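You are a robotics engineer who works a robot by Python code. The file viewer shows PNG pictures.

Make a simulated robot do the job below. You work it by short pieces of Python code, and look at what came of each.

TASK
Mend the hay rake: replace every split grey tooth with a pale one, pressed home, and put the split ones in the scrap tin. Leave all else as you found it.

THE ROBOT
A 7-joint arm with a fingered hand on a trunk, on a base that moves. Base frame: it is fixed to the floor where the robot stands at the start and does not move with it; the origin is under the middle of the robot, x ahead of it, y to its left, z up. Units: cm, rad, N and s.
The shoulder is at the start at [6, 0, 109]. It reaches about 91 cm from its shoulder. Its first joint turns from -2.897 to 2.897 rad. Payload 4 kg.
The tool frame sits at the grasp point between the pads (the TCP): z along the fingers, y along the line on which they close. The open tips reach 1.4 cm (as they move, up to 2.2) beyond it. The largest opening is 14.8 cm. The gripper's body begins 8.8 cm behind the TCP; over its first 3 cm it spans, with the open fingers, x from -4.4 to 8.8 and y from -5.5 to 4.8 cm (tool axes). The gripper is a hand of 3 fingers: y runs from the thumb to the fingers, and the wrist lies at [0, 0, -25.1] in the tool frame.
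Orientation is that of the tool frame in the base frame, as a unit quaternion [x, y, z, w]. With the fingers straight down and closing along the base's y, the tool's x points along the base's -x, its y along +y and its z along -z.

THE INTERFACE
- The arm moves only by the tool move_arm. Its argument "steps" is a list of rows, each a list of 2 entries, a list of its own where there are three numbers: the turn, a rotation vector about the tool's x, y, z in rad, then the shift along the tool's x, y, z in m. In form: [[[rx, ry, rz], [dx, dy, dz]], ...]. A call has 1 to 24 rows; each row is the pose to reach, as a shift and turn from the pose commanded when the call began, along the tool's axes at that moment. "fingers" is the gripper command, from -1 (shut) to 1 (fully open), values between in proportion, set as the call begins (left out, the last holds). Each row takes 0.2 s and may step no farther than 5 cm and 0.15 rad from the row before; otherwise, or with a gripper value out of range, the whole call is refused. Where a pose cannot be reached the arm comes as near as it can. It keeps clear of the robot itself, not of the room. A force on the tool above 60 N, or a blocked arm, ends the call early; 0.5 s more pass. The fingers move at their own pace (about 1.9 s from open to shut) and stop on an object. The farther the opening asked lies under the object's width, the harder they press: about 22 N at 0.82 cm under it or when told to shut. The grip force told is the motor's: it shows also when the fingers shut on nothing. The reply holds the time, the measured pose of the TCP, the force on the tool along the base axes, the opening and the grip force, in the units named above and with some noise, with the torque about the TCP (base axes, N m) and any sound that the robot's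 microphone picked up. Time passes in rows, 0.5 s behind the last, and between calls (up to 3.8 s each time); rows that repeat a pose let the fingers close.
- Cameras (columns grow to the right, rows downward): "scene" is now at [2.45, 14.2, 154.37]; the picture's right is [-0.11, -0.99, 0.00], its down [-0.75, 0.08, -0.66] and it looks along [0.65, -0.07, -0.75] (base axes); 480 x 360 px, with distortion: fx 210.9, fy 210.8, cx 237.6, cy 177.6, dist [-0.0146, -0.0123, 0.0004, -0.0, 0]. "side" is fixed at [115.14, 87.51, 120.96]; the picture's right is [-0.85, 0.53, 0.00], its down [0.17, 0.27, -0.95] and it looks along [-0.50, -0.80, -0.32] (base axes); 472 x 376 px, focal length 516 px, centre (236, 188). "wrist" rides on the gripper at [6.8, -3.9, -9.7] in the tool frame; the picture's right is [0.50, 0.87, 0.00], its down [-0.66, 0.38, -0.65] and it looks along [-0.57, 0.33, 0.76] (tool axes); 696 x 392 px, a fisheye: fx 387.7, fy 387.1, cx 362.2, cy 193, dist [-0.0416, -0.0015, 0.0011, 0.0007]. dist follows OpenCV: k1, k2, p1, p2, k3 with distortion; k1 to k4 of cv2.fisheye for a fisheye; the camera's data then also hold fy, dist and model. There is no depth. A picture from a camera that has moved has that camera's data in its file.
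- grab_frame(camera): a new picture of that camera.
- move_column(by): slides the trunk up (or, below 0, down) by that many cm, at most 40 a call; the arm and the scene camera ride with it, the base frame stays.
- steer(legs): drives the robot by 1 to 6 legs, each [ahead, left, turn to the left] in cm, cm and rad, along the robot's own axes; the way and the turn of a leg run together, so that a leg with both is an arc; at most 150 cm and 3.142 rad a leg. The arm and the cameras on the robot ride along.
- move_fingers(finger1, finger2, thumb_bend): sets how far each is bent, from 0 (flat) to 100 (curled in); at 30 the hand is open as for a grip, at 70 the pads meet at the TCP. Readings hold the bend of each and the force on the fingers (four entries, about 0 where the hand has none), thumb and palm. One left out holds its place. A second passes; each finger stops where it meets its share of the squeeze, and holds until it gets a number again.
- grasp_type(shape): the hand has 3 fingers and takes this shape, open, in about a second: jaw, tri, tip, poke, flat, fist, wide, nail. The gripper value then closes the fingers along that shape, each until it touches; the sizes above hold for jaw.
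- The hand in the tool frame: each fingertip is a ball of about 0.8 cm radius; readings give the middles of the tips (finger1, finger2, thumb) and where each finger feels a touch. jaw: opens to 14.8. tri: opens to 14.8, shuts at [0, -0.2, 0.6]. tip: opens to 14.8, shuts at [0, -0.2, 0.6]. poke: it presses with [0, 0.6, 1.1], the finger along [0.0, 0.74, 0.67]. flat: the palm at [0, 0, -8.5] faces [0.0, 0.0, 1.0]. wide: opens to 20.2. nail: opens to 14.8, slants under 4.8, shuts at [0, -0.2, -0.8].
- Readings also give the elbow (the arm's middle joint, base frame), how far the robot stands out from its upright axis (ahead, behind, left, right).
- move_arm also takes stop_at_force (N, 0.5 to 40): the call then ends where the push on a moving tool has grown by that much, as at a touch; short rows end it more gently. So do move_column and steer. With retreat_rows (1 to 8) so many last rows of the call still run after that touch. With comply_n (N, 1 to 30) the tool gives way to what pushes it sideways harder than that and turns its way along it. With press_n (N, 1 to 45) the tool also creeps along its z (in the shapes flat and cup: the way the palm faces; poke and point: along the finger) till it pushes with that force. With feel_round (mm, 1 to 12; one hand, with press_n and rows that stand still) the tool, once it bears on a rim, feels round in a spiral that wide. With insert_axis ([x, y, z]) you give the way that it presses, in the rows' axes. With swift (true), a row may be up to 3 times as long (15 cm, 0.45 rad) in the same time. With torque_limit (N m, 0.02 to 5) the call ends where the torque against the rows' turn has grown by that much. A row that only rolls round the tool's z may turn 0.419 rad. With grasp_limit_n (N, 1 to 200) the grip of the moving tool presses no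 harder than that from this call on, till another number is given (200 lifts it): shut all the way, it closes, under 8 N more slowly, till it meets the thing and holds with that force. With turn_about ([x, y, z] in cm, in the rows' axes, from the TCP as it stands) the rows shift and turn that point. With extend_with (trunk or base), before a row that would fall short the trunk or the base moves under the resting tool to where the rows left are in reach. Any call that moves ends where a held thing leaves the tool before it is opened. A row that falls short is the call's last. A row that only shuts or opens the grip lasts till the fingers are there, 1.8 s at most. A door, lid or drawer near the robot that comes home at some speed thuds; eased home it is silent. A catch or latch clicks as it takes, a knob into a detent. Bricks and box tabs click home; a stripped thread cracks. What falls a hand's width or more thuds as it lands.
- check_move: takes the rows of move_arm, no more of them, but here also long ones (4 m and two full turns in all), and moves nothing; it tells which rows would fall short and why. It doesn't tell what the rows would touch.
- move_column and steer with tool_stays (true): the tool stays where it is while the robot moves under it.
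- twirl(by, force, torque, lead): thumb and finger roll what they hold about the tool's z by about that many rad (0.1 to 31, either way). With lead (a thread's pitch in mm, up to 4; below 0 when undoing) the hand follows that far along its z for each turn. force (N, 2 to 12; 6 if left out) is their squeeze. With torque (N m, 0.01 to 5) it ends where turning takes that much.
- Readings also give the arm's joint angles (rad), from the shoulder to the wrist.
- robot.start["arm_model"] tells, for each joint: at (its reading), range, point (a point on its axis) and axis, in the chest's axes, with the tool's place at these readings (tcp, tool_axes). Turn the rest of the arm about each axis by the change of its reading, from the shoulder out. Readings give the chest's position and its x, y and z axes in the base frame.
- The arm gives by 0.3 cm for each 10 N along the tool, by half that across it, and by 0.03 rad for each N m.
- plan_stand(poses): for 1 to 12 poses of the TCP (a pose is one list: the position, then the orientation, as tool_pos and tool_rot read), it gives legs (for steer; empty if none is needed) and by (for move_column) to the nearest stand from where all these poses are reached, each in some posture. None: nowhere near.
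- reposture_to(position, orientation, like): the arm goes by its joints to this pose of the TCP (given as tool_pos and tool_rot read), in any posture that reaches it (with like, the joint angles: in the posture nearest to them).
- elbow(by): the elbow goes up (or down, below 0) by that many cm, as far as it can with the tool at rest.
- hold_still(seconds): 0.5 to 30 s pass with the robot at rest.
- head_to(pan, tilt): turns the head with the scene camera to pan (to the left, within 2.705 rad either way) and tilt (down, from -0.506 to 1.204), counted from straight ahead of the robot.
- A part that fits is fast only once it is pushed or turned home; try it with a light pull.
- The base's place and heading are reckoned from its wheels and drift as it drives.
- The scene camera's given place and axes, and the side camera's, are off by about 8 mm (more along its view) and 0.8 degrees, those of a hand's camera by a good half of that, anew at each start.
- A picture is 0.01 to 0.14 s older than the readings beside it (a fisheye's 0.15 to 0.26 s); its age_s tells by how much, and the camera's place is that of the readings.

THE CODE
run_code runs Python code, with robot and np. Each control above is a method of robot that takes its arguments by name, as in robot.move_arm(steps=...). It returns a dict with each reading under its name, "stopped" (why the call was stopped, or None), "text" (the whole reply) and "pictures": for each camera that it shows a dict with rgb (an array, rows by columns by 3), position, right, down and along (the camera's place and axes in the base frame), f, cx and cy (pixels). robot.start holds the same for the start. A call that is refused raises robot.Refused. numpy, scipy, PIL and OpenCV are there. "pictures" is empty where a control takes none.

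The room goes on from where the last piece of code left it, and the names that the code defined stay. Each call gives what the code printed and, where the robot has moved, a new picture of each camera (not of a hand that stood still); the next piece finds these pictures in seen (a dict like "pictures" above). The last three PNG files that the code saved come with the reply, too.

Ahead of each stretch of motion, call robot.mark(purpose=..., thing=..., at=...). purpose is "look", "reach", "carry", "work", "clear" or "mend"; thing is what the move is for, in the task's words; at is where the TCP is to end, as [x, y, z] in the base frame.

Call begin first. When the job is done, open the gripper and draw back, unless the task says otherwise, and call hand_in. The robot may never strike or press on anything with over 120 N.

Request:
begin()

```text
The code runs in /workdir/runs/start0.
t: 0.0
tool_pos: [42.97, -1.91, 105.03]
tool_rot: [0.001, 1.0, 0.0, 0.0]
ft_force: [0.0, 1.0, -0.2]
moment: [0.03, 0.01, 0.02]
finger_gap: 14.82
finger_force: 0.0
shape: jaw
bend: [30.0, 30.0, 30.0]
finger forces: [0.1, 0.1, 0.0, 0.0, 0.0, 0.0]
fingertips: [[7.08, 4.08, 0.5], [-7.14, 4.09, 0.57], [0.0, -8.17, 0.6]]
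joint angles: [0.066, 0.093, 0.017, 1.965, -0.002, 1.084, -1.62]
elbow: [12.77, -0.28, 142.04]
trunk travel left (down, up): [-52.5, 6.5]
robot x, y, heading: [0.09, 0.03, -0.004]
stands out: [51.3, 28.5, 32.7, 26.1]
chest position: [0.15, 0.02, 109.04]
chest axes: [[1.0, 0.0, 0.0], [0.0, 1.0, -0.0001], [0.0, 0.0001, 1.0]]
head pan, tilt: [-0.106, 0.853]
at 0 s; pictures: scene, wrist, side
```

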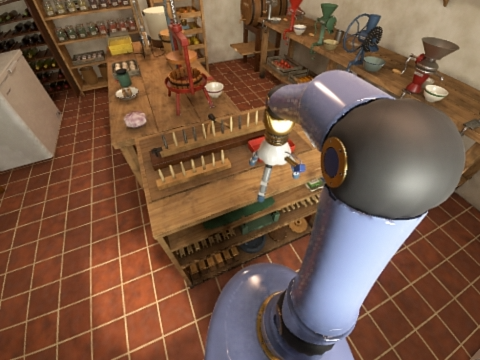

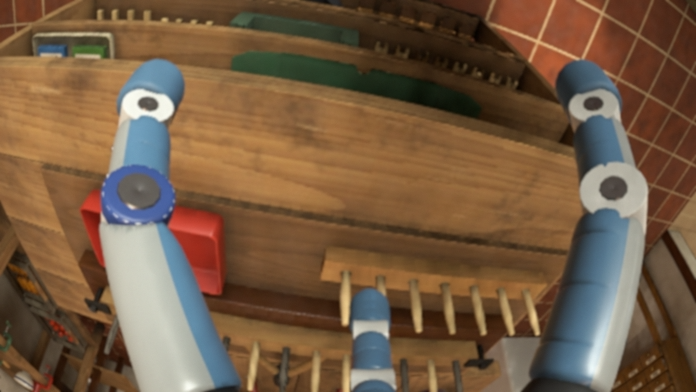

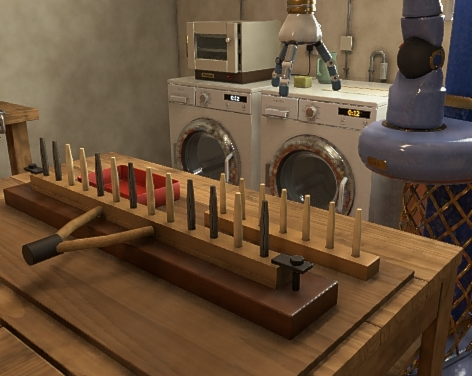

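```python
import cv2, json
from PIL import Image
print(robot.start.keys())
for k,v in robot.start.items():
    if k not in('pictures','text'): print(k,v)
for n,p in robot.start['pictures'].items():
    print(n,{k:(v if k!='rgb' else v.shape) for k,v in p.items()})
def up(img,name,box=None,s=3):
    im=Image.fromarray(np.asarray(img).astype(np.uint8))
    if box: im=im.crop(box)
    im=im.resize((int(im.width*s),int(im.height*s)),Image.BICUBIC); im.save(name)
P=robot.start['pictures']
up(P['side']['rgb'],'side.png',(0,110,400,350),4)
up(P['scene']['rgb'],'scene.png',(120,80,340,240),6)
up(P['wrist']['rgb'],'wrist.png',None,2)
```

```text
dict_keys(['stopped', 'text', 't', 'tool_pos', 'tool_rot', 'ft_force', 'moment', 'finger_gap', 'finger_force', 'shape', 'bend', 'finger forces', 'fingertips', 'joint angles', 'elbow', 'trunk travel left (down, up)', 'robot x, y, heading', 'stands out', 'chest position', 'chest axes', 'head pan, tilt', 'pictures', 'arm_model'])
stopped None
t 0.0
tool_pos [42.97, -1.91, 105.03]
tool_rot [0.001, 1.0, 0.0, 0.0]
ft_force [0.0, 1.0, -0.2]
moment [0.03, 0.01, 0.02]
finger_gap 14.82
finger_force 0.0
shape jaw
bend [30.0, 30.0, 30.0]
finger forces [0.1, 0.1, 0.0, 0.0, 0.0, 0.0]
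fingertips [[7.08, 4.08, 0.5], [-7.14, 4.09, 0.57], [0.0, -8.17, 0.6]]
joint angles [0.066, 0.093, 0.017, 1.965, -0.002, 1.084, -1.62]
elbow [12.77, -0.28, 142.04]
trunk travel left (down, up) [-52.5, 6.5]
robot x, y, heading [0.09, 0.03, -0.004]
stands out [51.3, 28.5, 32.7, 26.1]
chest position [0.15, 0.02, 109.04]
chest axes [[1.0, 0.0, 0.0], [0.0, 1.0, -0.0001], [0.0, 0.0001, 1.0]]
head pan, tilt [-0.106, 0.853]
arm_model {'at': [0.0672, 0.09303, 0.01833, 1.96542, -0.00192, 1.08333, -1.61879], 'range': [[-2.86234, 2.86234], [-1.46608, 2.05949], [-2.56563, 2.56563], [0.03491, 2.56563], [-2.86234, 2.86234], [-2.00713, 2.00713], [-3.00197, 3.00197]], 'point': [[6.0, -0.01, -16.17], [6.0, -0.01, 0.02], [6.93, -0.07, 10.07], [12.74, -0.4, 33.2], [23.58, -0.92, 31.57], [42.99, -1.86, 21.27], [42.99, -1.86, 14.27]], 'axis': [[0.0, 0.0001, -1.0], [0.0671, 0.9977, 0.0001], [0.0926, -0.0063, 0.9957], [0.0489, 0.9988, 0.0018], [0.8824, -0.0424, -0.4685], [0.048, 0.9988, 0.0001], [-0.0001, 0.0001, -1.0]], 'slides': [False, False, False, False, False, False, False], 'tcp': [42.99, -1.85, -3.8], 'tool_axes': [[-1.0, 0.0, 0.0001], [0.0, 1.0, 0.0001], [-0.0001, 0.0001, -1.0]]}
scene {'position': array([  2.45,  14.2 , 154.37]), 'right': array([-1.065e-01, -9.943e-01,  1.000e-04]), 'down': array([-0.7493,  0.0802, -0.6574]), 'along': array([ 0.6536, -0.0701, -0.7536]), 'f': 210.9, 'cx': 237.6, 'cy': 177.6, 'fy': 210.8, 'dist': array([-0.0146, -0.0123,  0.0004, -0.    ,  0.    ]), 'model': 'radial', 'age_s': 0.016, 'rgb': (360, 480, 3)}
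wrist {'position': array([ 36.28,  -5.68, 114.89]), 'right': array([-0.5001,  0.8659, -0.    ]), 'down': array([0.6548, 0.3781, 0.6544]), 'along': array([ 0.5667,  0.3273, -0.7561]), 'f': 387.7, 'cx': 362.2, 'cy': 193.0, 'fy': 387.1, 'dist': array([-0.0416, -0.0015,  0.0011,  0.0007]), 'model': 'fisheye', 'age_s': 0.203, 'rgb': (392, 696, 3)}
side {'position': array([115.14,  87.51, 120.96]), 'right': array([-0.8483,  0.5295,  0.    ]), 'down': array([ 0.1707,  0.2735, -0.9466]), 'along': array([-0.5012, -0.803 , -0.3224]), 'f': 516.5, 'cx': 236.0, 'cy': 188.0, 'age_s': 0.027, 'rgb': (376, 472, 3)}
at 0 s; pictures: side.png, scene.png, wrist.png
```

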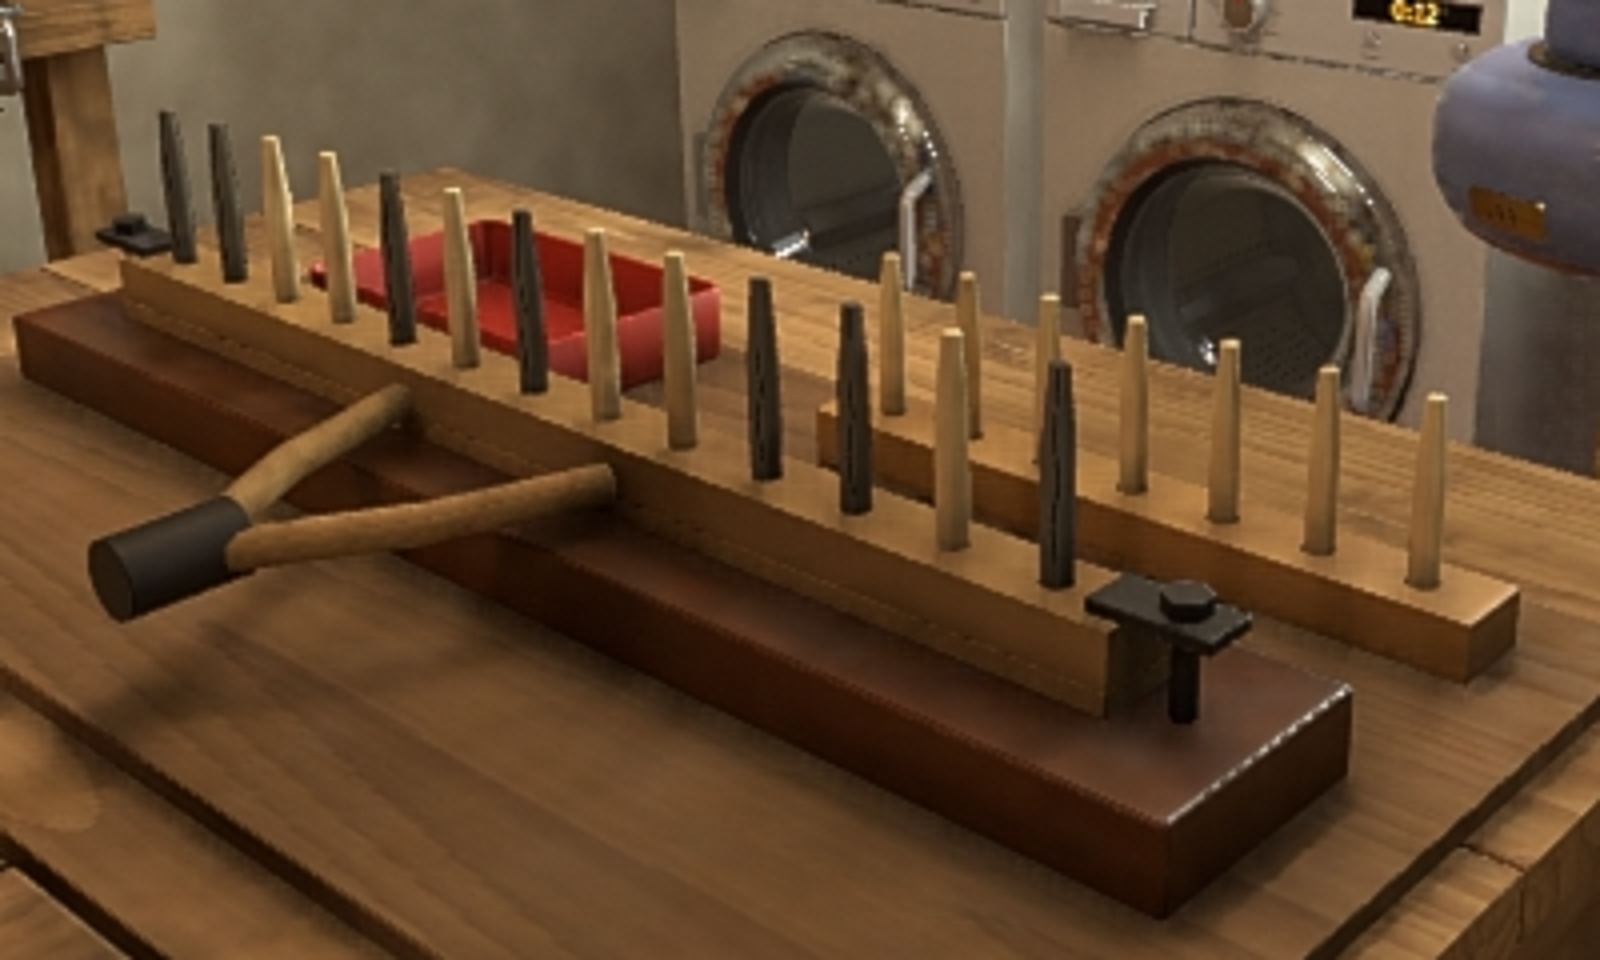

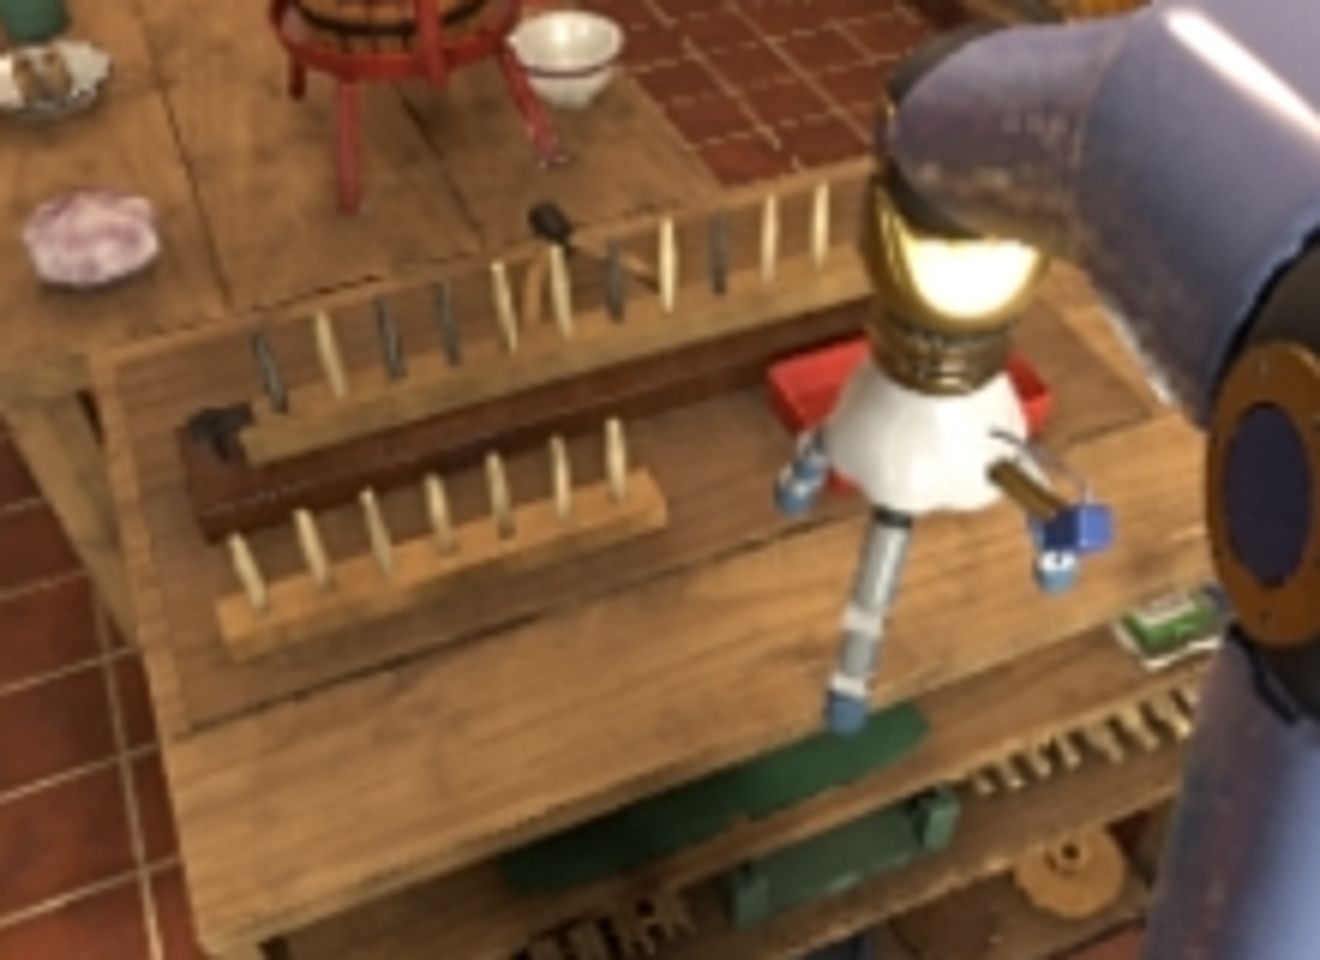

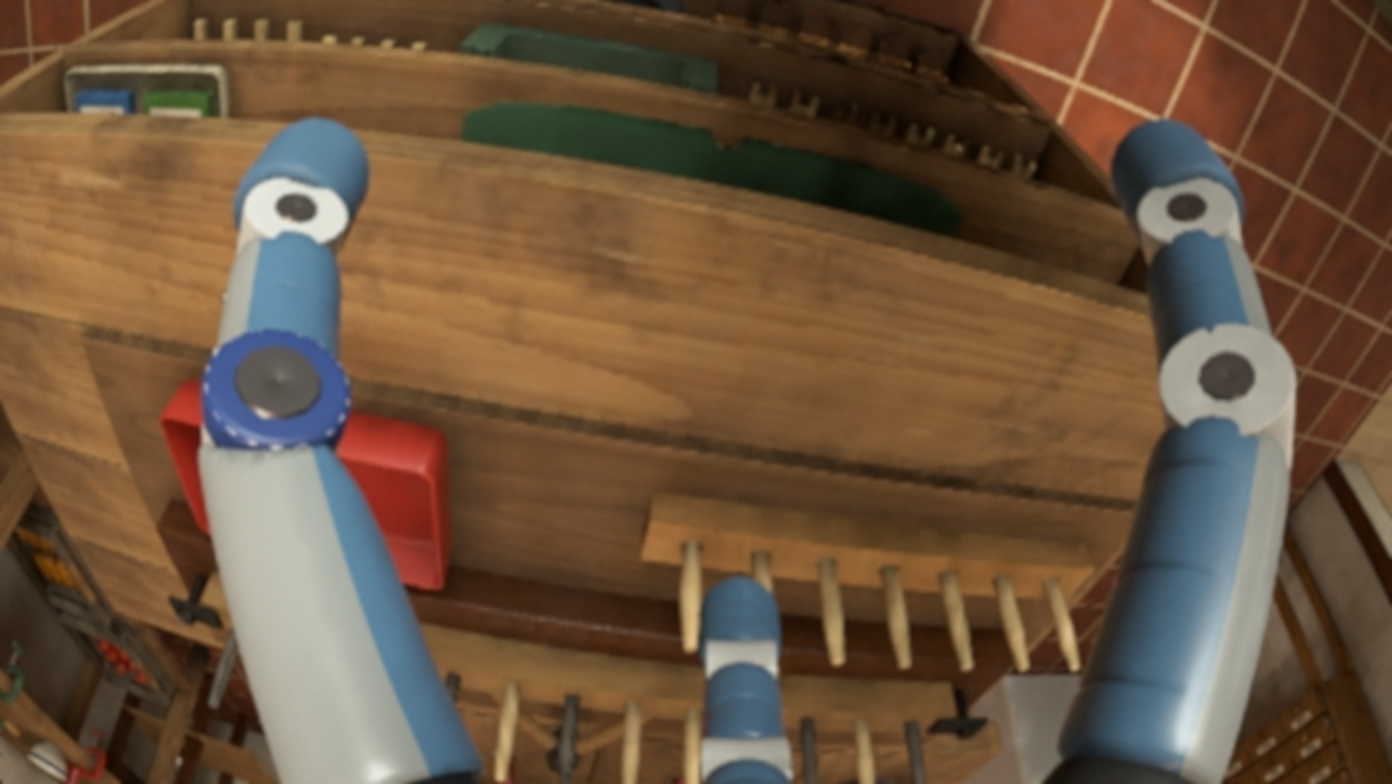

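```python
from scipy.spatial.transform import Rotation as Rot
from scipy.optimize import least_squares
def grab(cam,n=6):
    acc=None
    for i in range(n):
        r=robot.grab_frame(camera=cam)
        p=r['pictures'][cam]
        a=p['rgb'].astype(float)
        acc=a if acc is None else acc+a
    p=dict(p); p['rgb']=np.clip(acc/n,0,255).round().astype(np.uint8); p['reading']={k:v for k,v in r.items() if k not in('pictures','text')}
    return p
def proj(c,X):
    X=np.atleast_2d(X)-c['position']
    x=X@c['right'];y=X@c['down'];z=X@c['along']
    fx=c['f'];fy=c.get('fy',fx);d=c.get('dist');m=c.get('model')
    if m=='fisheye':
        r=np.hypot(x,y);th=np.arctan2(r,z)
        td=th*(1+d[0]*th**2+d[1]*th**4+d[2]*th**6+d[3]*th**8)
        s=td/np.maximum(r,1e-9);u=x*s;v=y*s
    else:
        u=x/z;v=y/z
        if d is not None:
            r2=u*u+v*v;k=1+d[0]*r2+d[1]*r2**2+d[4]*r2**3
            u,v=u*k+2*d[2]*u*v+d[3]*(r2+2*u*u),v*k+d[2]*(r2+2*v*v)+2*d[3]*u*v
    return np.stack([fx*u+c['cx'],fy*v+c['cy']],-1)
def ray(c,uv):
    fx=c['f'];fy=c.get('fy',fx);d=c.get('dist');m=c.get('model')
    a=(uv[0]-c['cx'])/fx;b=(uv[1]-c['cy'])/fy
    if m=='fisheye':
        td=np.hypot(a,b);th=td
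        for i in range(20): th=td/(1+d[0]*th**2+d[1]*th**4+d[2]*th**6+d[3]*th**8)
        s=np.sin(th)/max(td,1e-9);v=np.array([a*s,b*s,np.cos(th)])
    else:
        if d is not None:
            a,b=cv2.undistortPoints(np.array([[[a,b]]]),np.eye(3),np.array(d))[0,0]
        v=np.array([a,b,1.])
    w=v[0]*c['right']+v[1]*c['down']+v[2]*c['along']
    return w/np.linalg.norm(w)
def tri(obs):
    A=np.zeros((3,3));b=np.zeros(3)
    for c,uv in obs:
        d=ray(c,uv);M=np.eye(3)-np.outer(d,d);A+=M;b+=M@c['position']
    X=np.linalg.solve(A,b)
    return X,[np.round(proj(c,X)[0]-uv,1) for c,uv in obs]
def onz(c,uv,z):
    d=ray(c,uv);return c['position']+d*(z-c['position'][2])/d[2]
S0={c:grab(c,8) for c in('side','scene','wrist')}
print(S0['side']['reading'])
up(S0['side']['rgb'],'a.png',(25,125,195,245),9)
up(S0['side']['rgb'],'b.png',(175,160,385,290),7)
up(S0['wrist']['rgb'],'c.png',(200,230,560,392),4.4)
```

```text
{'stopped': None, 'taken': ''}
at 0 s; pictures: a.png, b.png, c.png
```

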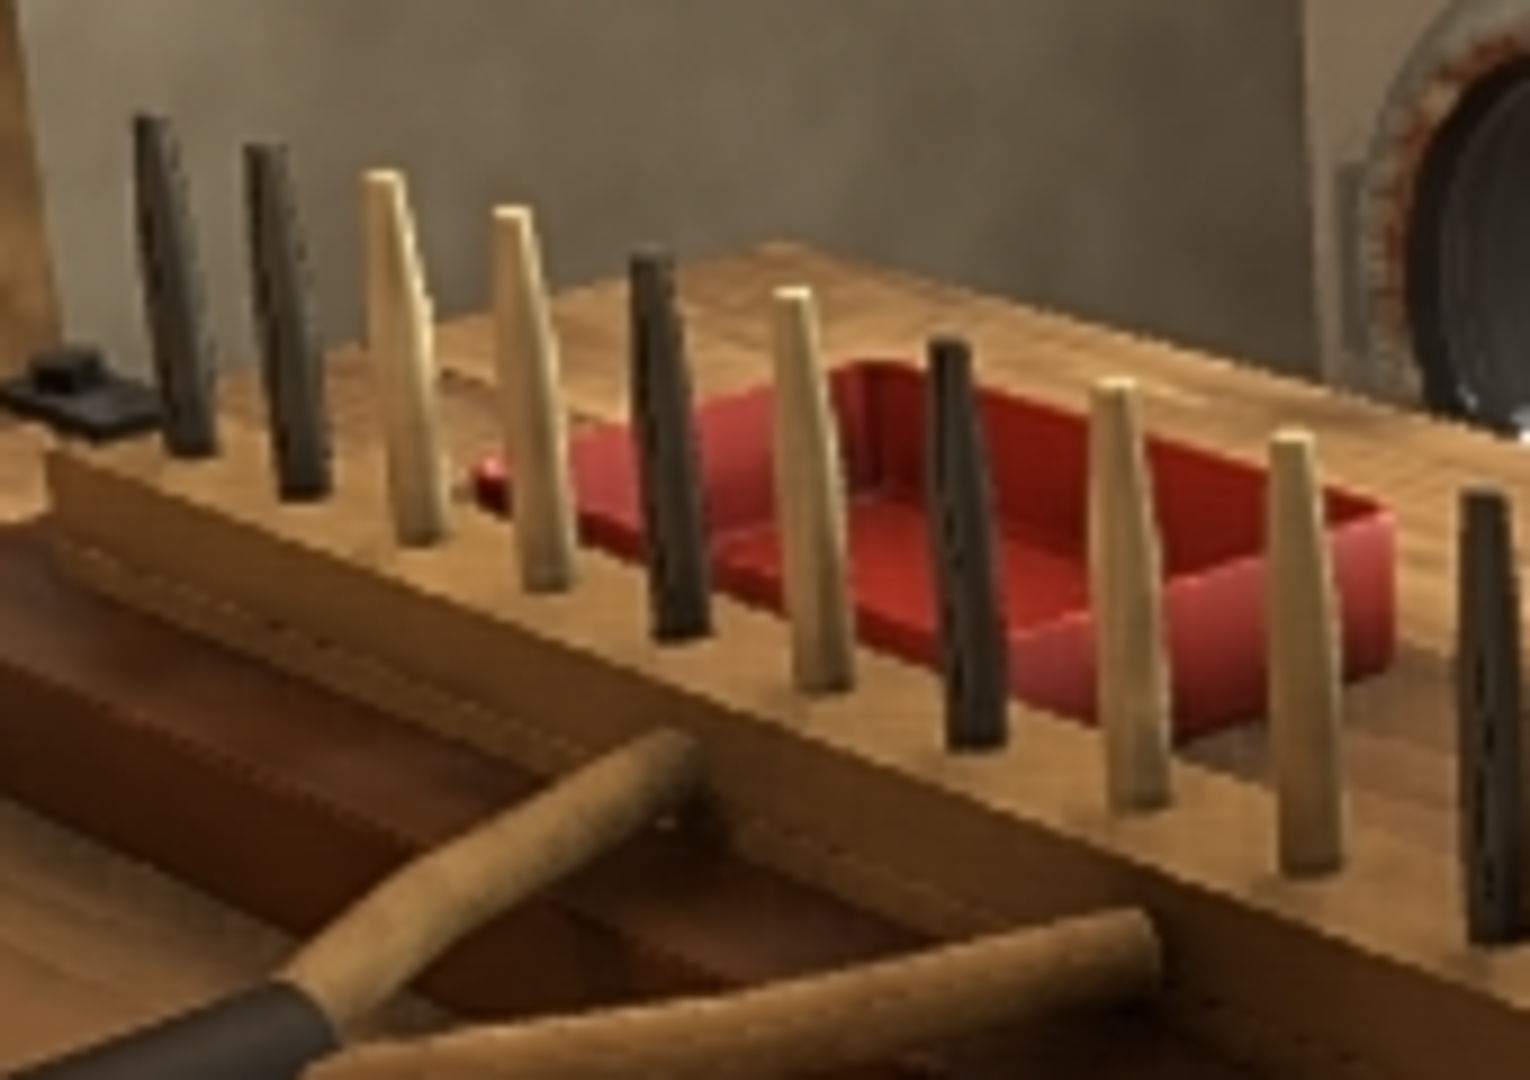

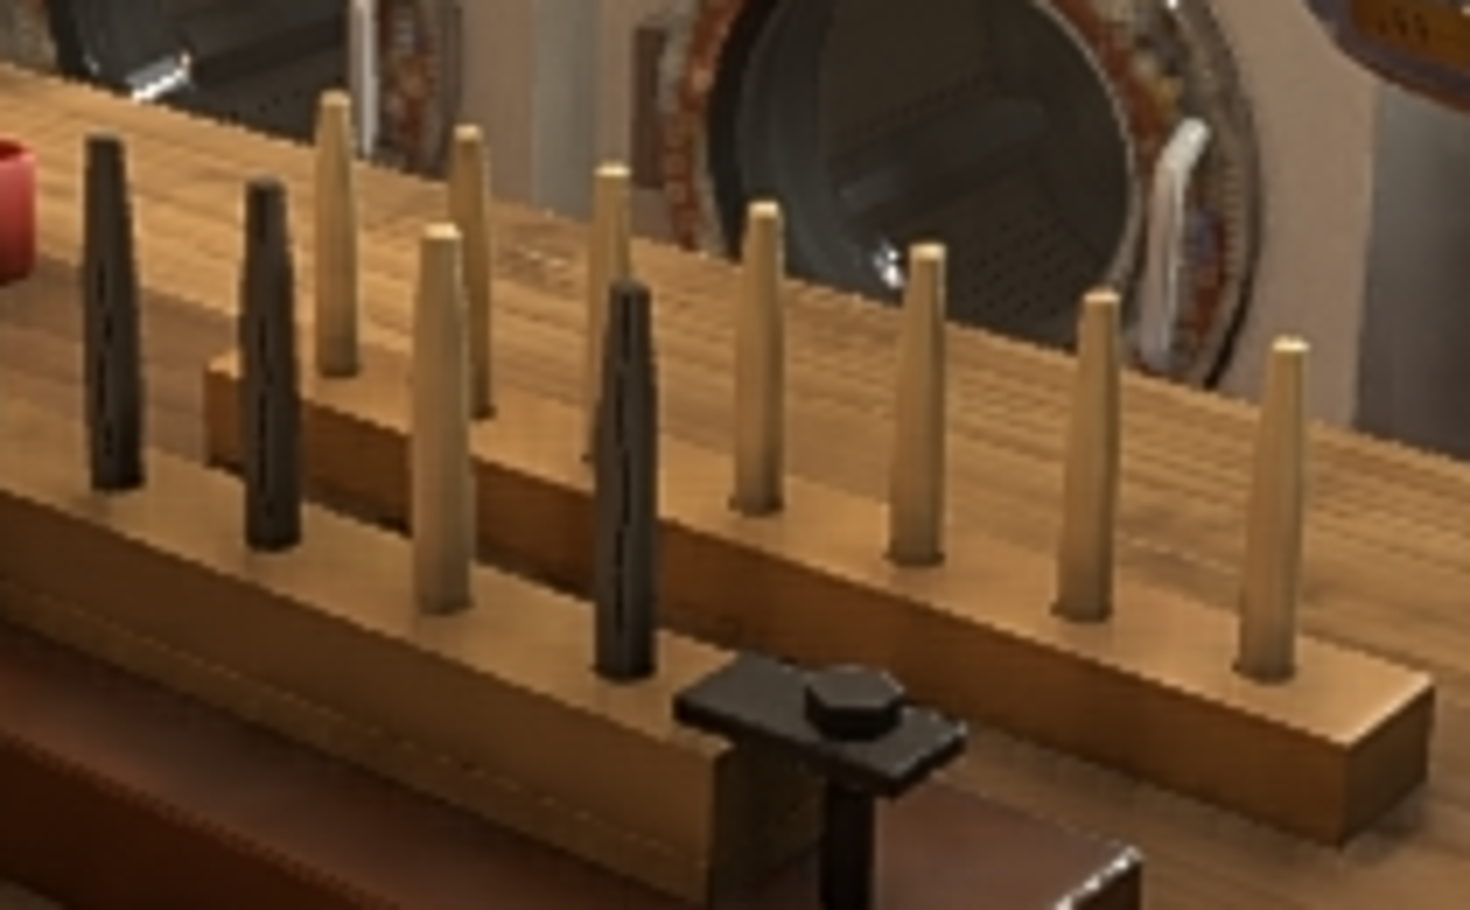

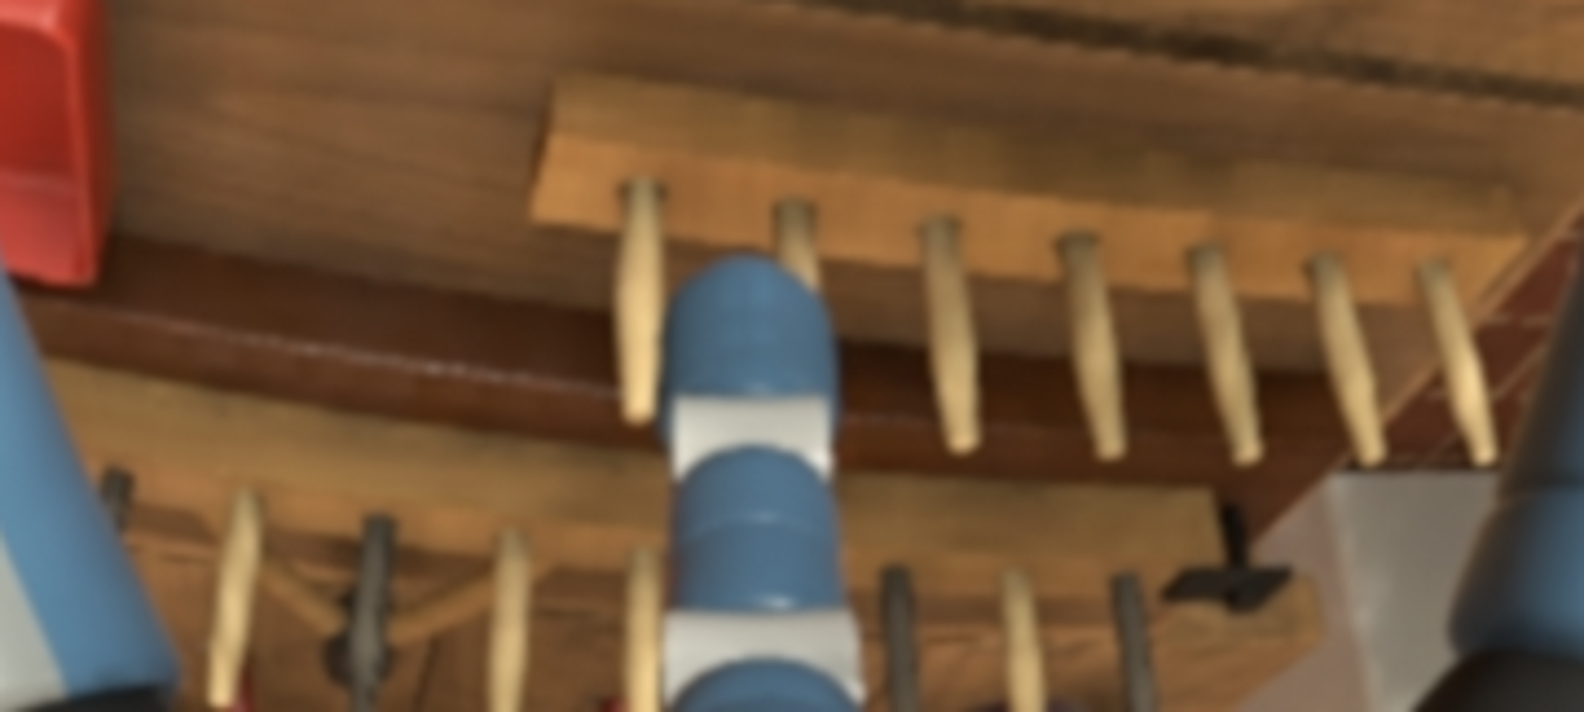

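```python
up(S0['scene']['rgb'],'a.png',(145,100,275,195),12)
# pixel from zoomed: orig = x0 + u/s - 0.5
def zp(box,s,pts): return [np.array([box[0]+u/s-0.5,box[1]+v/s-0.5]) for u,v in pts]
sideT=zp((25,125),9,[(151,118),(266,147),(384,176),(512,212),(652,252),(792,293),(949,342),(1113,386),(1291,438)])+zp((175,160),7,[(104,140),(265,184),(441,231),(629,287)])
sideB=zp((25,125),9,[(191,450),(304,492),(423,537),(549,583),(681,632),(824,683),(976,742),(1139,801),(1311,867)])+zp((175,160),7,[(117,481),(273,540),(443,603),(625,668)])
sideRT=zp((175,160),7,[(335,96),(468,130),(612,171),(765,208),(927,250),(1101,297),(1290,345)])
sideRB=zp((175,160),7,[(338,369),(475,411),(605,458),(757,505),(916,556),(1084,611),(1266,669)])
wRT=zp((200,230),4.4,[(638,414),None or (800,430),(962,443),(1109,451),(1247,456),(1371,457),(1484,456)])
wRB=zp((200,230),4.4,[(642,190),(794,210),(940,228),(1078,243),(1206,256),(1325,265),(1433,271)])
for i in (0,2,3,4,5,6):
    print(i,tri([(S0['side'],sideRT[i]),(S0['wrist'],wRT[i])]),tri([(S0['side'],sideRB[i]),(S0['wrist'],wRB[i])]))
```

```text
0 (array([70.20902632, 11.3752539 , 93.48292858]), [array([1.4, 0.9]), array([-2.2,  1.5])]) (array([70.28406034, 11.39091882, 86.08363899]), [array([0.9, 0.5]), array([-1.4,  0.8])])
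2 (array([67.42058875, 19.59404449, 93.4076937 ]), [array([0.8, 0.3]), array([-1.1,  0.5])]) (array([67.64023143, 19.77394674, 86.03163376]), [array([0.6, 0.2]), array([-0.8,  0.4])])
3 (array([65.97574675, 23.63039557, 93.41841303]), [array([0.2, 0. ]), array([-0.3,  0.1])]) (array([66.24293855, 23.98162721, 86.03871182]), [array([0., 0.]), array([-0.1,  0. ])])
4 (array([64.64136106, 27.81432038, 93.3954571 ]), [array([-0.3, -0. ]), array([ 0.4, -0.1])]) (array([64.93859631, 28.22079206, 86.02802707]), [array([-0.6, -0. ]), array([ 0.6, -0.2])])
5 (array([63.36553597, 32.04770681, 93.31924076]), [array([-1.1,  0.1]), array([ 1.2, -0.2])]) (array([63.6356336 , 32.46170964, 85.98391918]), [array([-1. ,  0.1]), array([ 1. , -0.2])])
6 (array([62.08816424, 36.3404727 , 93.27870761]), [array([-2. ,  0.5]), array([ 2.1, -0. ])]) (array([62.30699767, 36.69227718, 85.92975023]), [array([-1.6,  0.3]), array([ 1.6, -0.1])])
at 0 s; pictures: a.png
```

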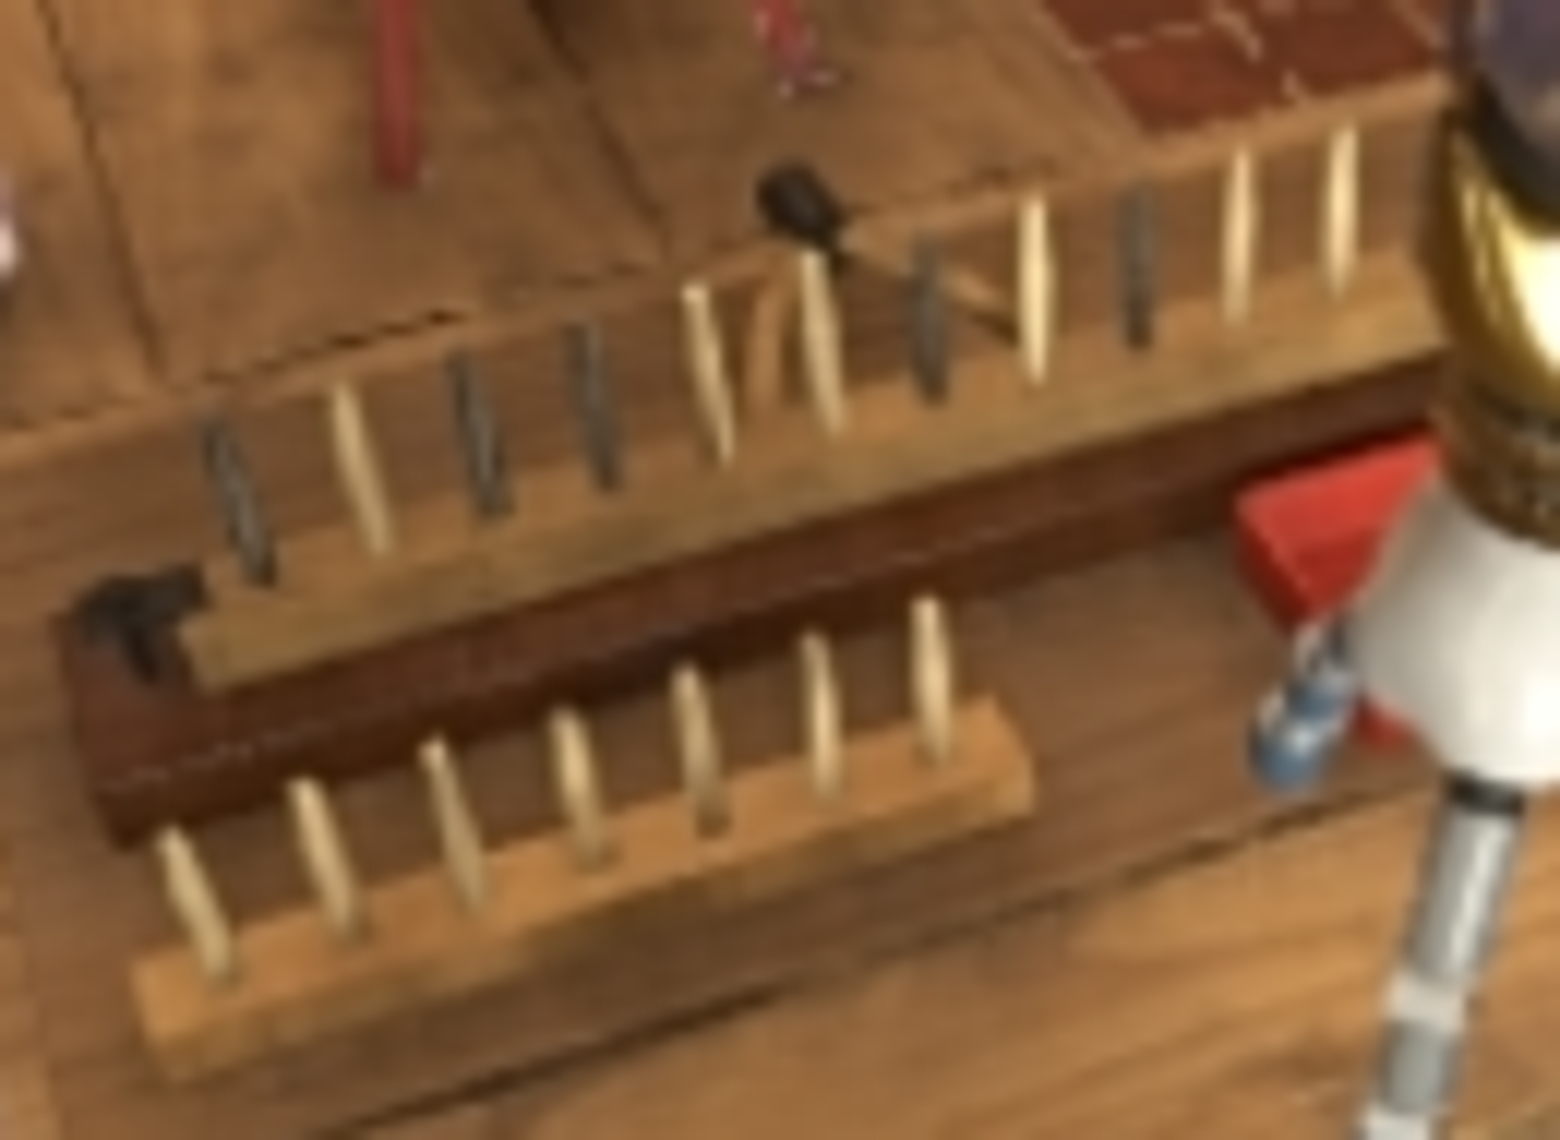

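```python
scT=dict(zip(range(12,1,-1),zp((145,100),12,[(213,424),(340,390),(460,358),(582,326),(695,290),(812,258),(925,232),(1033,202),(1137,182),(1243,154),(1345,130)])))
scB=dict(zip(range(12,1,-1),zp((145,100),12,[(262,578),(380,547),(495,512),(612,485),(724,455),(832,425),(935,397),(1038,374),(1140,344),(1238,316),(1338,292)])))
scRT=dict(zip(range(6,-1,-1),zp((145,100),12,[(170,836),(303,787),(432,747),(566,716),(686,673),(815,641),(927,606)])))
scRB=dict(zip(range(6,-1,-1),zp((145,100),12,[(222,972),(350,932),(476,897),(596,858),(711,824),(825,790),(937,755)])))
wB=dict(zip((4,5,6,7,8,10,11,12),zp((200,230),4.4,[(119,478),(248,498),(379,524),(513,541),(645,557),(896,577),(1016,579),(1126,582)])))
def adj(c,p):
    c=dict(c);Rm=Rot.from_rotvec(p[3:6]).as_matrix()
    c['position']=c['position']+p[:3]
    for k in('right','down','along'): c[k]=Rm@c[k]
    return c
def model(x):
    cx,cy,a,sp,zb,zt,rx,ry,ra,rsp,rzb,rzt=x[:12]
    u=np.array([-np.sin(a),np.cos(a),0]);ur=np.array([-np.sin(ra),np.cos(ra),0])
    B=np.array([[cx,cy,zb]+u*sp*(i-6) for i in range(13)]);T=B.copy();T[:,2]=zt
    RB=np.array([[rx,ry,rzb]+ur*rsp*(i-3) for i in range(7)]);RT=RB.copy();RT[:,2]=rzt
    return B,T,RB,RT
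def res(x):
    B,T,RB,RT=model(x);r=[]
    cs=adj(S0['side'],x[12:18]);cc=adj(S0['scene'],x[18:24]);cw=adj(S0['wrist'],x[24:30])
    r+=[(proj(cs,B)-sideB).ravel()/.3,(proj(cs,T)-sideT).ravel()/.3,(proj(cs,RB)-sideRB).ravel()/.3,(proj(cs,RT)-sideRT).ravel()/1.2]
    for D,M,s in((scT,T,.4),(scB,B,.6),(scRT,RT,.7),(scRB,RB,.6)):
        for i in D: r.append((proj(cc,M[i])[0]-D[i])/s)
    for i in wB: r.append((proj(cw,B[i])[0]-wB[i])/.8)
    for i in range(7):
        r.append((proj(cw,RB[i])[0]-wRB[i])/.6)
        if i!=1:r.append((proj(cw,RT[i])[0]-wRT[i])/1.5)
    r+=[x[12:15]/.6,x[15:18]/.009,x[18:21]/.6,x[21:24]/.009,x[24:27]/.35,x[27:30]/.005]
    return np.concatenate(r)
x0=np.r_[80,10,.3,4.5,89,97,66,24,.3,4.4,86,93.4,np.zeros(18)]
f=least_squares(res,x0);X0=f.x
print(np.round(f.x[:12],3));print(np.round(f.x[12:].reshape(3,6),3));print(np.sqrt(np.mean(f.fun**2)))
print(np.round(np.sqrt(np.diag(np.linalg.inv(f.jac.T@f.jac)))[:12],3))
B,T,RB,RT=model(X0);print(B.round(2));print(RB.round(2))
cs=adj(S0['side'],X0[12:18]);cc=adj(S0['scene'],X0[18:24]);cw=adj(S0['wrist'],X0[24:30])
# widths
for n,w in (('base',60/7),('mid',62/7),('tip',38/7)):
    print(n,w*((B[12]-cs['position'])@cs['along'])/516.5)
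# tin
print('tin')
for uv in zp((25,125),9,[(860,365),(1393,513),(475,470),(1020,640)]): print([onz(cs,uv,z).round(1) for z in (86,87,88)])
print(tri([(cs,zp((25,125),9,[(1393,513)])[0]),(cw,np.array([220,220.]))]))
```

```text
[87.274 11.041  0.294  4.58  89.777 97.447 66.814 25.074  0.293  4.48
 85.665 93.074]
[[ 0.023  0.373 -0.706 -0.002 -0.003 -0.002]
 [ 0.001 -0.891 -0.422  0.005  0.006 -0.012]
 [-0.008  0.176  0.384  0.005  0.006  0.   ]]
0.598050044732264
[0.369 0.333 0.004 0.025 0.381 0.359 0.316 0.311 0.005 0.025 0.389 0.366]
[[ 95.24 -15.26  89.78]
 [ 93.91 -10.88  89.78]
 [ 92.58  -6.49  89.78]
 [ 91.26  -2.11  89.78]
 [ 89.93   2.27  89.78]
 [ 88.6    6.66  89.78]
 [ 87.27  11.04  89.78]
 [ 85.95  15.42  89.78]
 [ 84.62  19.81  89.78]
 [ 83.29  24.19  89.78]
 [ 81.96  28.57  89.78]
 [ 80.64  32.96  89.78]
 [ 79.31  37.34  89.78]]
[[70.7  12.21 85.67]
 [69.4  16.49 85.67]
 [68.11 20.78 85.67]
 [66.81 25.07 85.67]
 [65.52 29.36 85.67]
 [64.23 33.65 85.67]
 [62.93 37.94 85.67]]
base 1.1348656961082677
mid 1.1726945526452102
tip 0.7187482742019029
tin
[array([ 76.1, -26.4,  86. ]), array([ 77.3, -23.1,  87. ]), array([ 78.4, -19.8,  88. ])]
[array([69.9, -7.5, 86. ]), array([71.2, -4.7, 87. ]), array([72.5, -1.9, 88. ])]
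[array([ 87.3, -22.7,  86. ]), array([ 88.1, -19.5,  87. ]), array([ 88.9, -16.3,  88. ])]
[array([80.7, -3.8, 86. ]), array([81.7, -1.2, 87. ]), array([82.7,  1.5, 88. ])]
(array([70.30569973, -4.98057347, 86.15798375]), [array([3.4, 2.8]), array([-6.1,  5. ])])
at 0 s; pictures: none, as the robot has not moved
```

```python
a=0.294
N=np.array([np.cos(a),np.sin(a),0]);U=np.array([-np.sin(a),np.cos(a),0])
def nu(X): return np.round([X@N,X@U,X[2]],1)
# rack corner heights
rk=zp((175,160),7,[(1345,745),(1340,845)])
p=onz(cs,rk[0],85.67);print('rack corner',nu(p))
d=ray(cs,rk[1]);t=np.linalg.norm(p[:2]-cs['position'][:2])/np.linalg.norm(d[:2]);print('rack bottom',nu(cs['position']+d*t))
for z in (81,82,83):
    print(z,[nu(onz(cc,uv,z)) for uv in zp((120,80),6,[(200,940),(640,810),(1190,640),(90,350)])],[nu(onz(cs,uv,z)) for uv in zp((0,110),4,[(445,168),(1000,320),(1595,472)])])
print('rake',nu(B[0]),nu(B[12]),'rack',nu(RB[0]),nu(RB[6]))
for z in (85,86,87):
  print('tin',z,[nu(onz(cs,uv,z)) for uv in zp((25,125),9,[(860,365),(1393,513),(475,470)])],[nu(onz(cw,uv,z)) for uv in zp((0,0),2,[(162,420),(440,465),(440,588)])],[nu(onz(cc,uv,z)) for uv in zp((120,80),6,[(768,368),(1048,392)])])
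up(S0['scene']['rgb'],'a.png',(130,170,370,360),5)
def quat(yaw):  # fingers down, start orientation turned by yaw about base z
    return (Rot.from_euler('z',yaw)*Rot.from_quat([0,1,0,0])).as_quat()
YAW=a-np.pi/6
poses=[list(np.r_[B[i][:2],z])+list(quat(YAW)) for i in(0,12) for z in (93,106)]+[list(np.r_[RB[i][:2],z])+list(quat(YAW)) for i in(0,6) for z in (89,102)]
print(robot.plan_stand(poses=poses)['text'])
```

```text
rack corner [73.3 21.  85.7]
rack bottom [73.2 21.1 83.4]
81 [array([50.3, 27.3, 81. ]), array([47.9, -0.9, 81. ]), array([ 45. , -43.2,  81. ]), array([113.1,  27.4,  81. ])] [array([ 47.8, -75.6,  81. ]), array([ 47.8, -21.9,  81. ]), array([46.5, 14.1, 81. ])]
82 [array([49.7, 27.1, 82. ]), array([47.4, -0.8, 82. ]), array([ 44.4, -42.5,  82. ]), array([111.7,  27.2,  82. ])] [array([ 50.1, -72.4,  82. ]), array([ 50. , -20.1,  82. ]), array([48.8, 15. , 82. ])]
83 [array([49.1, 26.9, 83. ]), array([46.8, -0.6, 83. ]), array([ 43.9, -41.7,  83. ]), array([110.2,  27. ,  83. ])] [array([ 52.3, -69.2,  83. ]), array([ 52.3, -18.2,  83. ]), array([51.1, 15.9, 83. ])]
rake [ 86.7 -42.2  89.8] [86.7 12.8 89.8] rack [71.2 -8.8 85.7] [71.2 18.1 85.7]
tin 85 [array([ 63.1, -50.2,  85. ]), array([ 62.6, -29.7,  85. ]), array([ 75.2, -49.9,  85. ])] [array([ 69.8, -46.2,  85. ]), array([ 68.2, -24.8,  85. ]), array([ 82. , -25.6,  85. ])] [array([ 81.2, -25.9,  85. ]), array([ 69. , -45.9,  85. ])]
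tin 86 [array([ 65.2, -47.4,  86. ]), array([ 64.7, -27.4,  86. ]), array([ 77. , -47.1,  86. ])] [array([ 68.6, -45.2,  86. ]), array([ 67. , -24.5,  86. ]), array([ 80.4, -25.3,  86. ])] [array([ 80.1, -25.4,  86. ]), array([ 68.1, -45. ,  86. ])]
tin 87 [array([ 67.2, -44.5,  87. ]), array([ 66.8, -25.2,  87. ]), array([ 78.7, -44.2,  87. ])] [array([ 67.3, -44.2,  87. ]), array([ 65.9, -24.2,  87. ]), array([ 78.8, -24.9,  87. ])] [array([ 79. , -24.8,  87. ]), array([ 67.2, -44.2,  87. ])]
legs: None
by: None
at 0 s; pictures: scene, wrist, side, a.png
```

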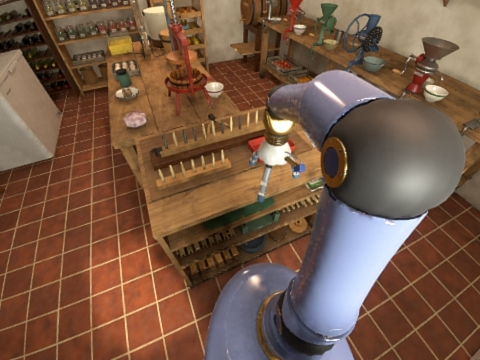

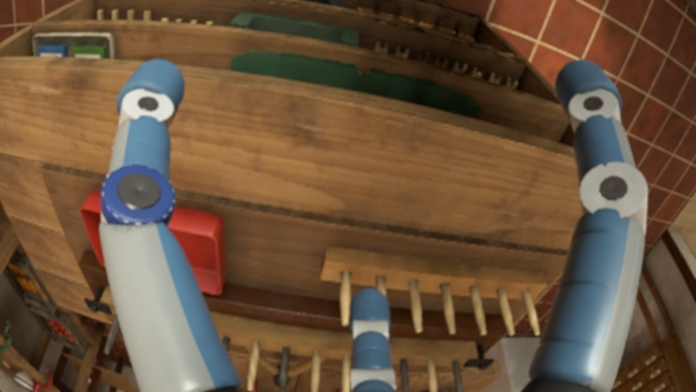

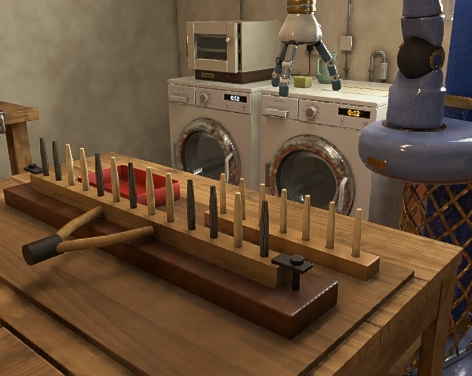

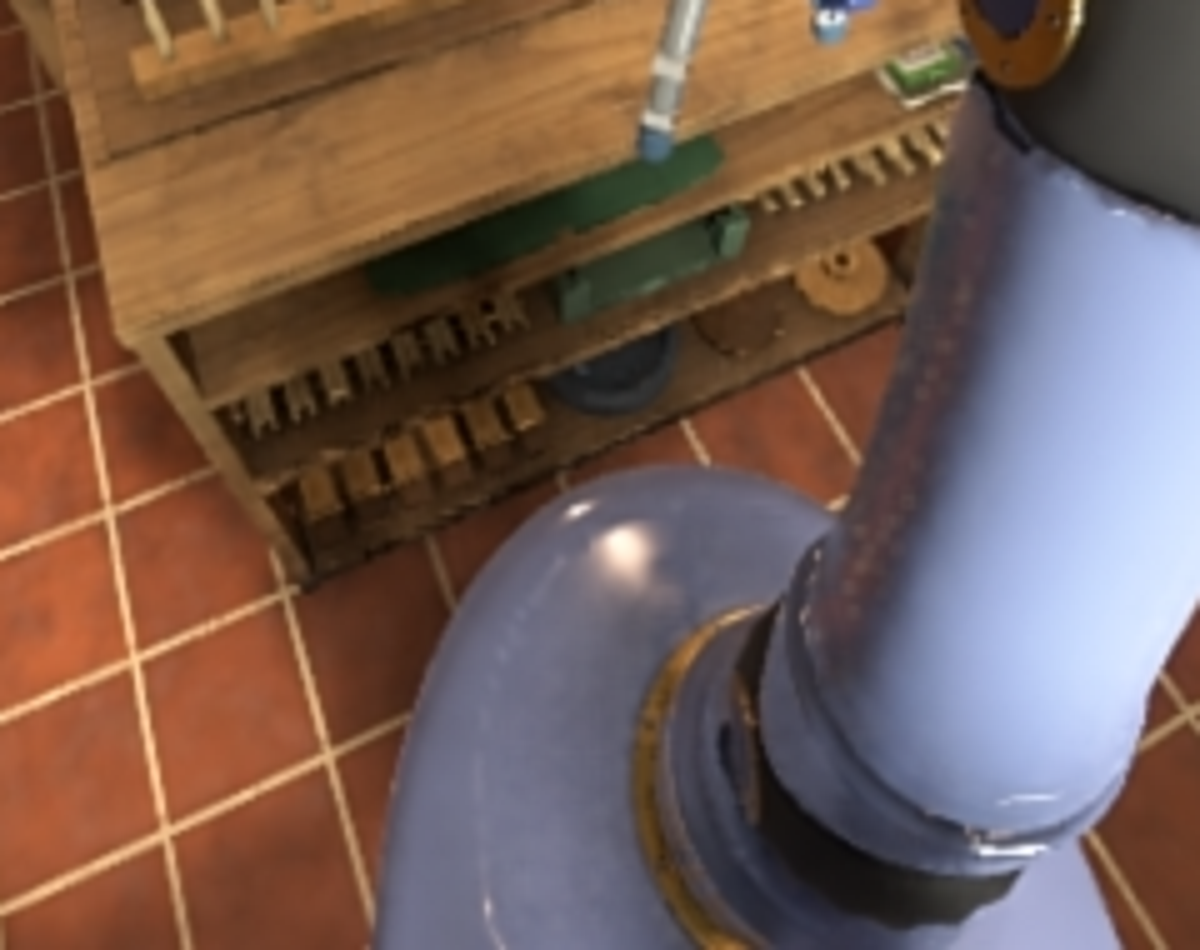

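```python
def P(n,u,z): return N*n+U*u+np.array([0,0,z])
def ps(idx,rk,zs=(94,104),yaw=YAW,tin=True):
    poses=[list(np.r_[B[i][:2],z])+list(quat(yaw)) for i in idx for z in zs]+[list(np.r_[RB[i][:2],z])+list(quat(yaw)) for i in rk for z in (90,)]
    if tin: poses+=[list(P(73,-33,97))+list(quat(yaw))]
    r=robot.plan_stand(poses=[[float(v) for v in p] for p in poses])
    s=''
    if r.get('legs'):
        x=np.zeros(3);h=0
        for l in r['legs']:
            x+=Rot.from_euler('z',h+l[2]/2).apply([l[0],l[1],0]);h+=l[2]
        s=(nu(x),h)
    print(idx,rk,r['text'].replace('\n',' '),s)
ps([12],[],tin=False);ps([6],[],tin=False);ps([0],[],tin=False);ps([9,12],[3,6]);ps([6,12],[3,6]);ps([0,4],[0,2]);ps([0,6],[0,3]);ps([4,12],[2,6])
ps([0,12],[],zs=(94,),tin=False)
up(S0['side']['rgb'],'a.png',(330,0,472,376),3)
```

```text
[12] [] legs: [[45.0, 75.0, 0.0]] by: 0.0 (array([64.8, 58.7,  0. ]), 0.0)
[6] [] legs: [[30.0, -15.0, 0.0]] by: 0.0 (array([ 24.4, -23. ,   0. ]), 0.0)
[0] [] legs: [[37.5, -37.5, 0.0]] by: 0.0 (array([ 25. , -46.8,   0. ]), 0.0)
[9, 12] [3, 6] legs: [[22.5, 7.5, 0.0]] by: 0.0 (array([23.7,  0.7,  0. ]), 0.0)
[6, 12] [3, 6] legs: [[22.5, 7.5, 0.0]] by: 0.0 (array([23.7,  0.7,  0. ]), 0.0)
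[0, 4] [0, 2] legs: [[30.0, -15.0, 0.0]] by: 0.0 (array([ 24.4, -23. ,   0. ]), 0.0)
[0, 6] [0, 3] legs: [[30.0, -15.0, 0.0]] by: 0.0 (array([ 24.4, -23. ,   0. ]), 0.0)
[4, 12] [2, 6] legs: None by: None 
[0, 12] [] legs: None by: None
at 0 s; pictures: scene, wrist, side, a.png
```

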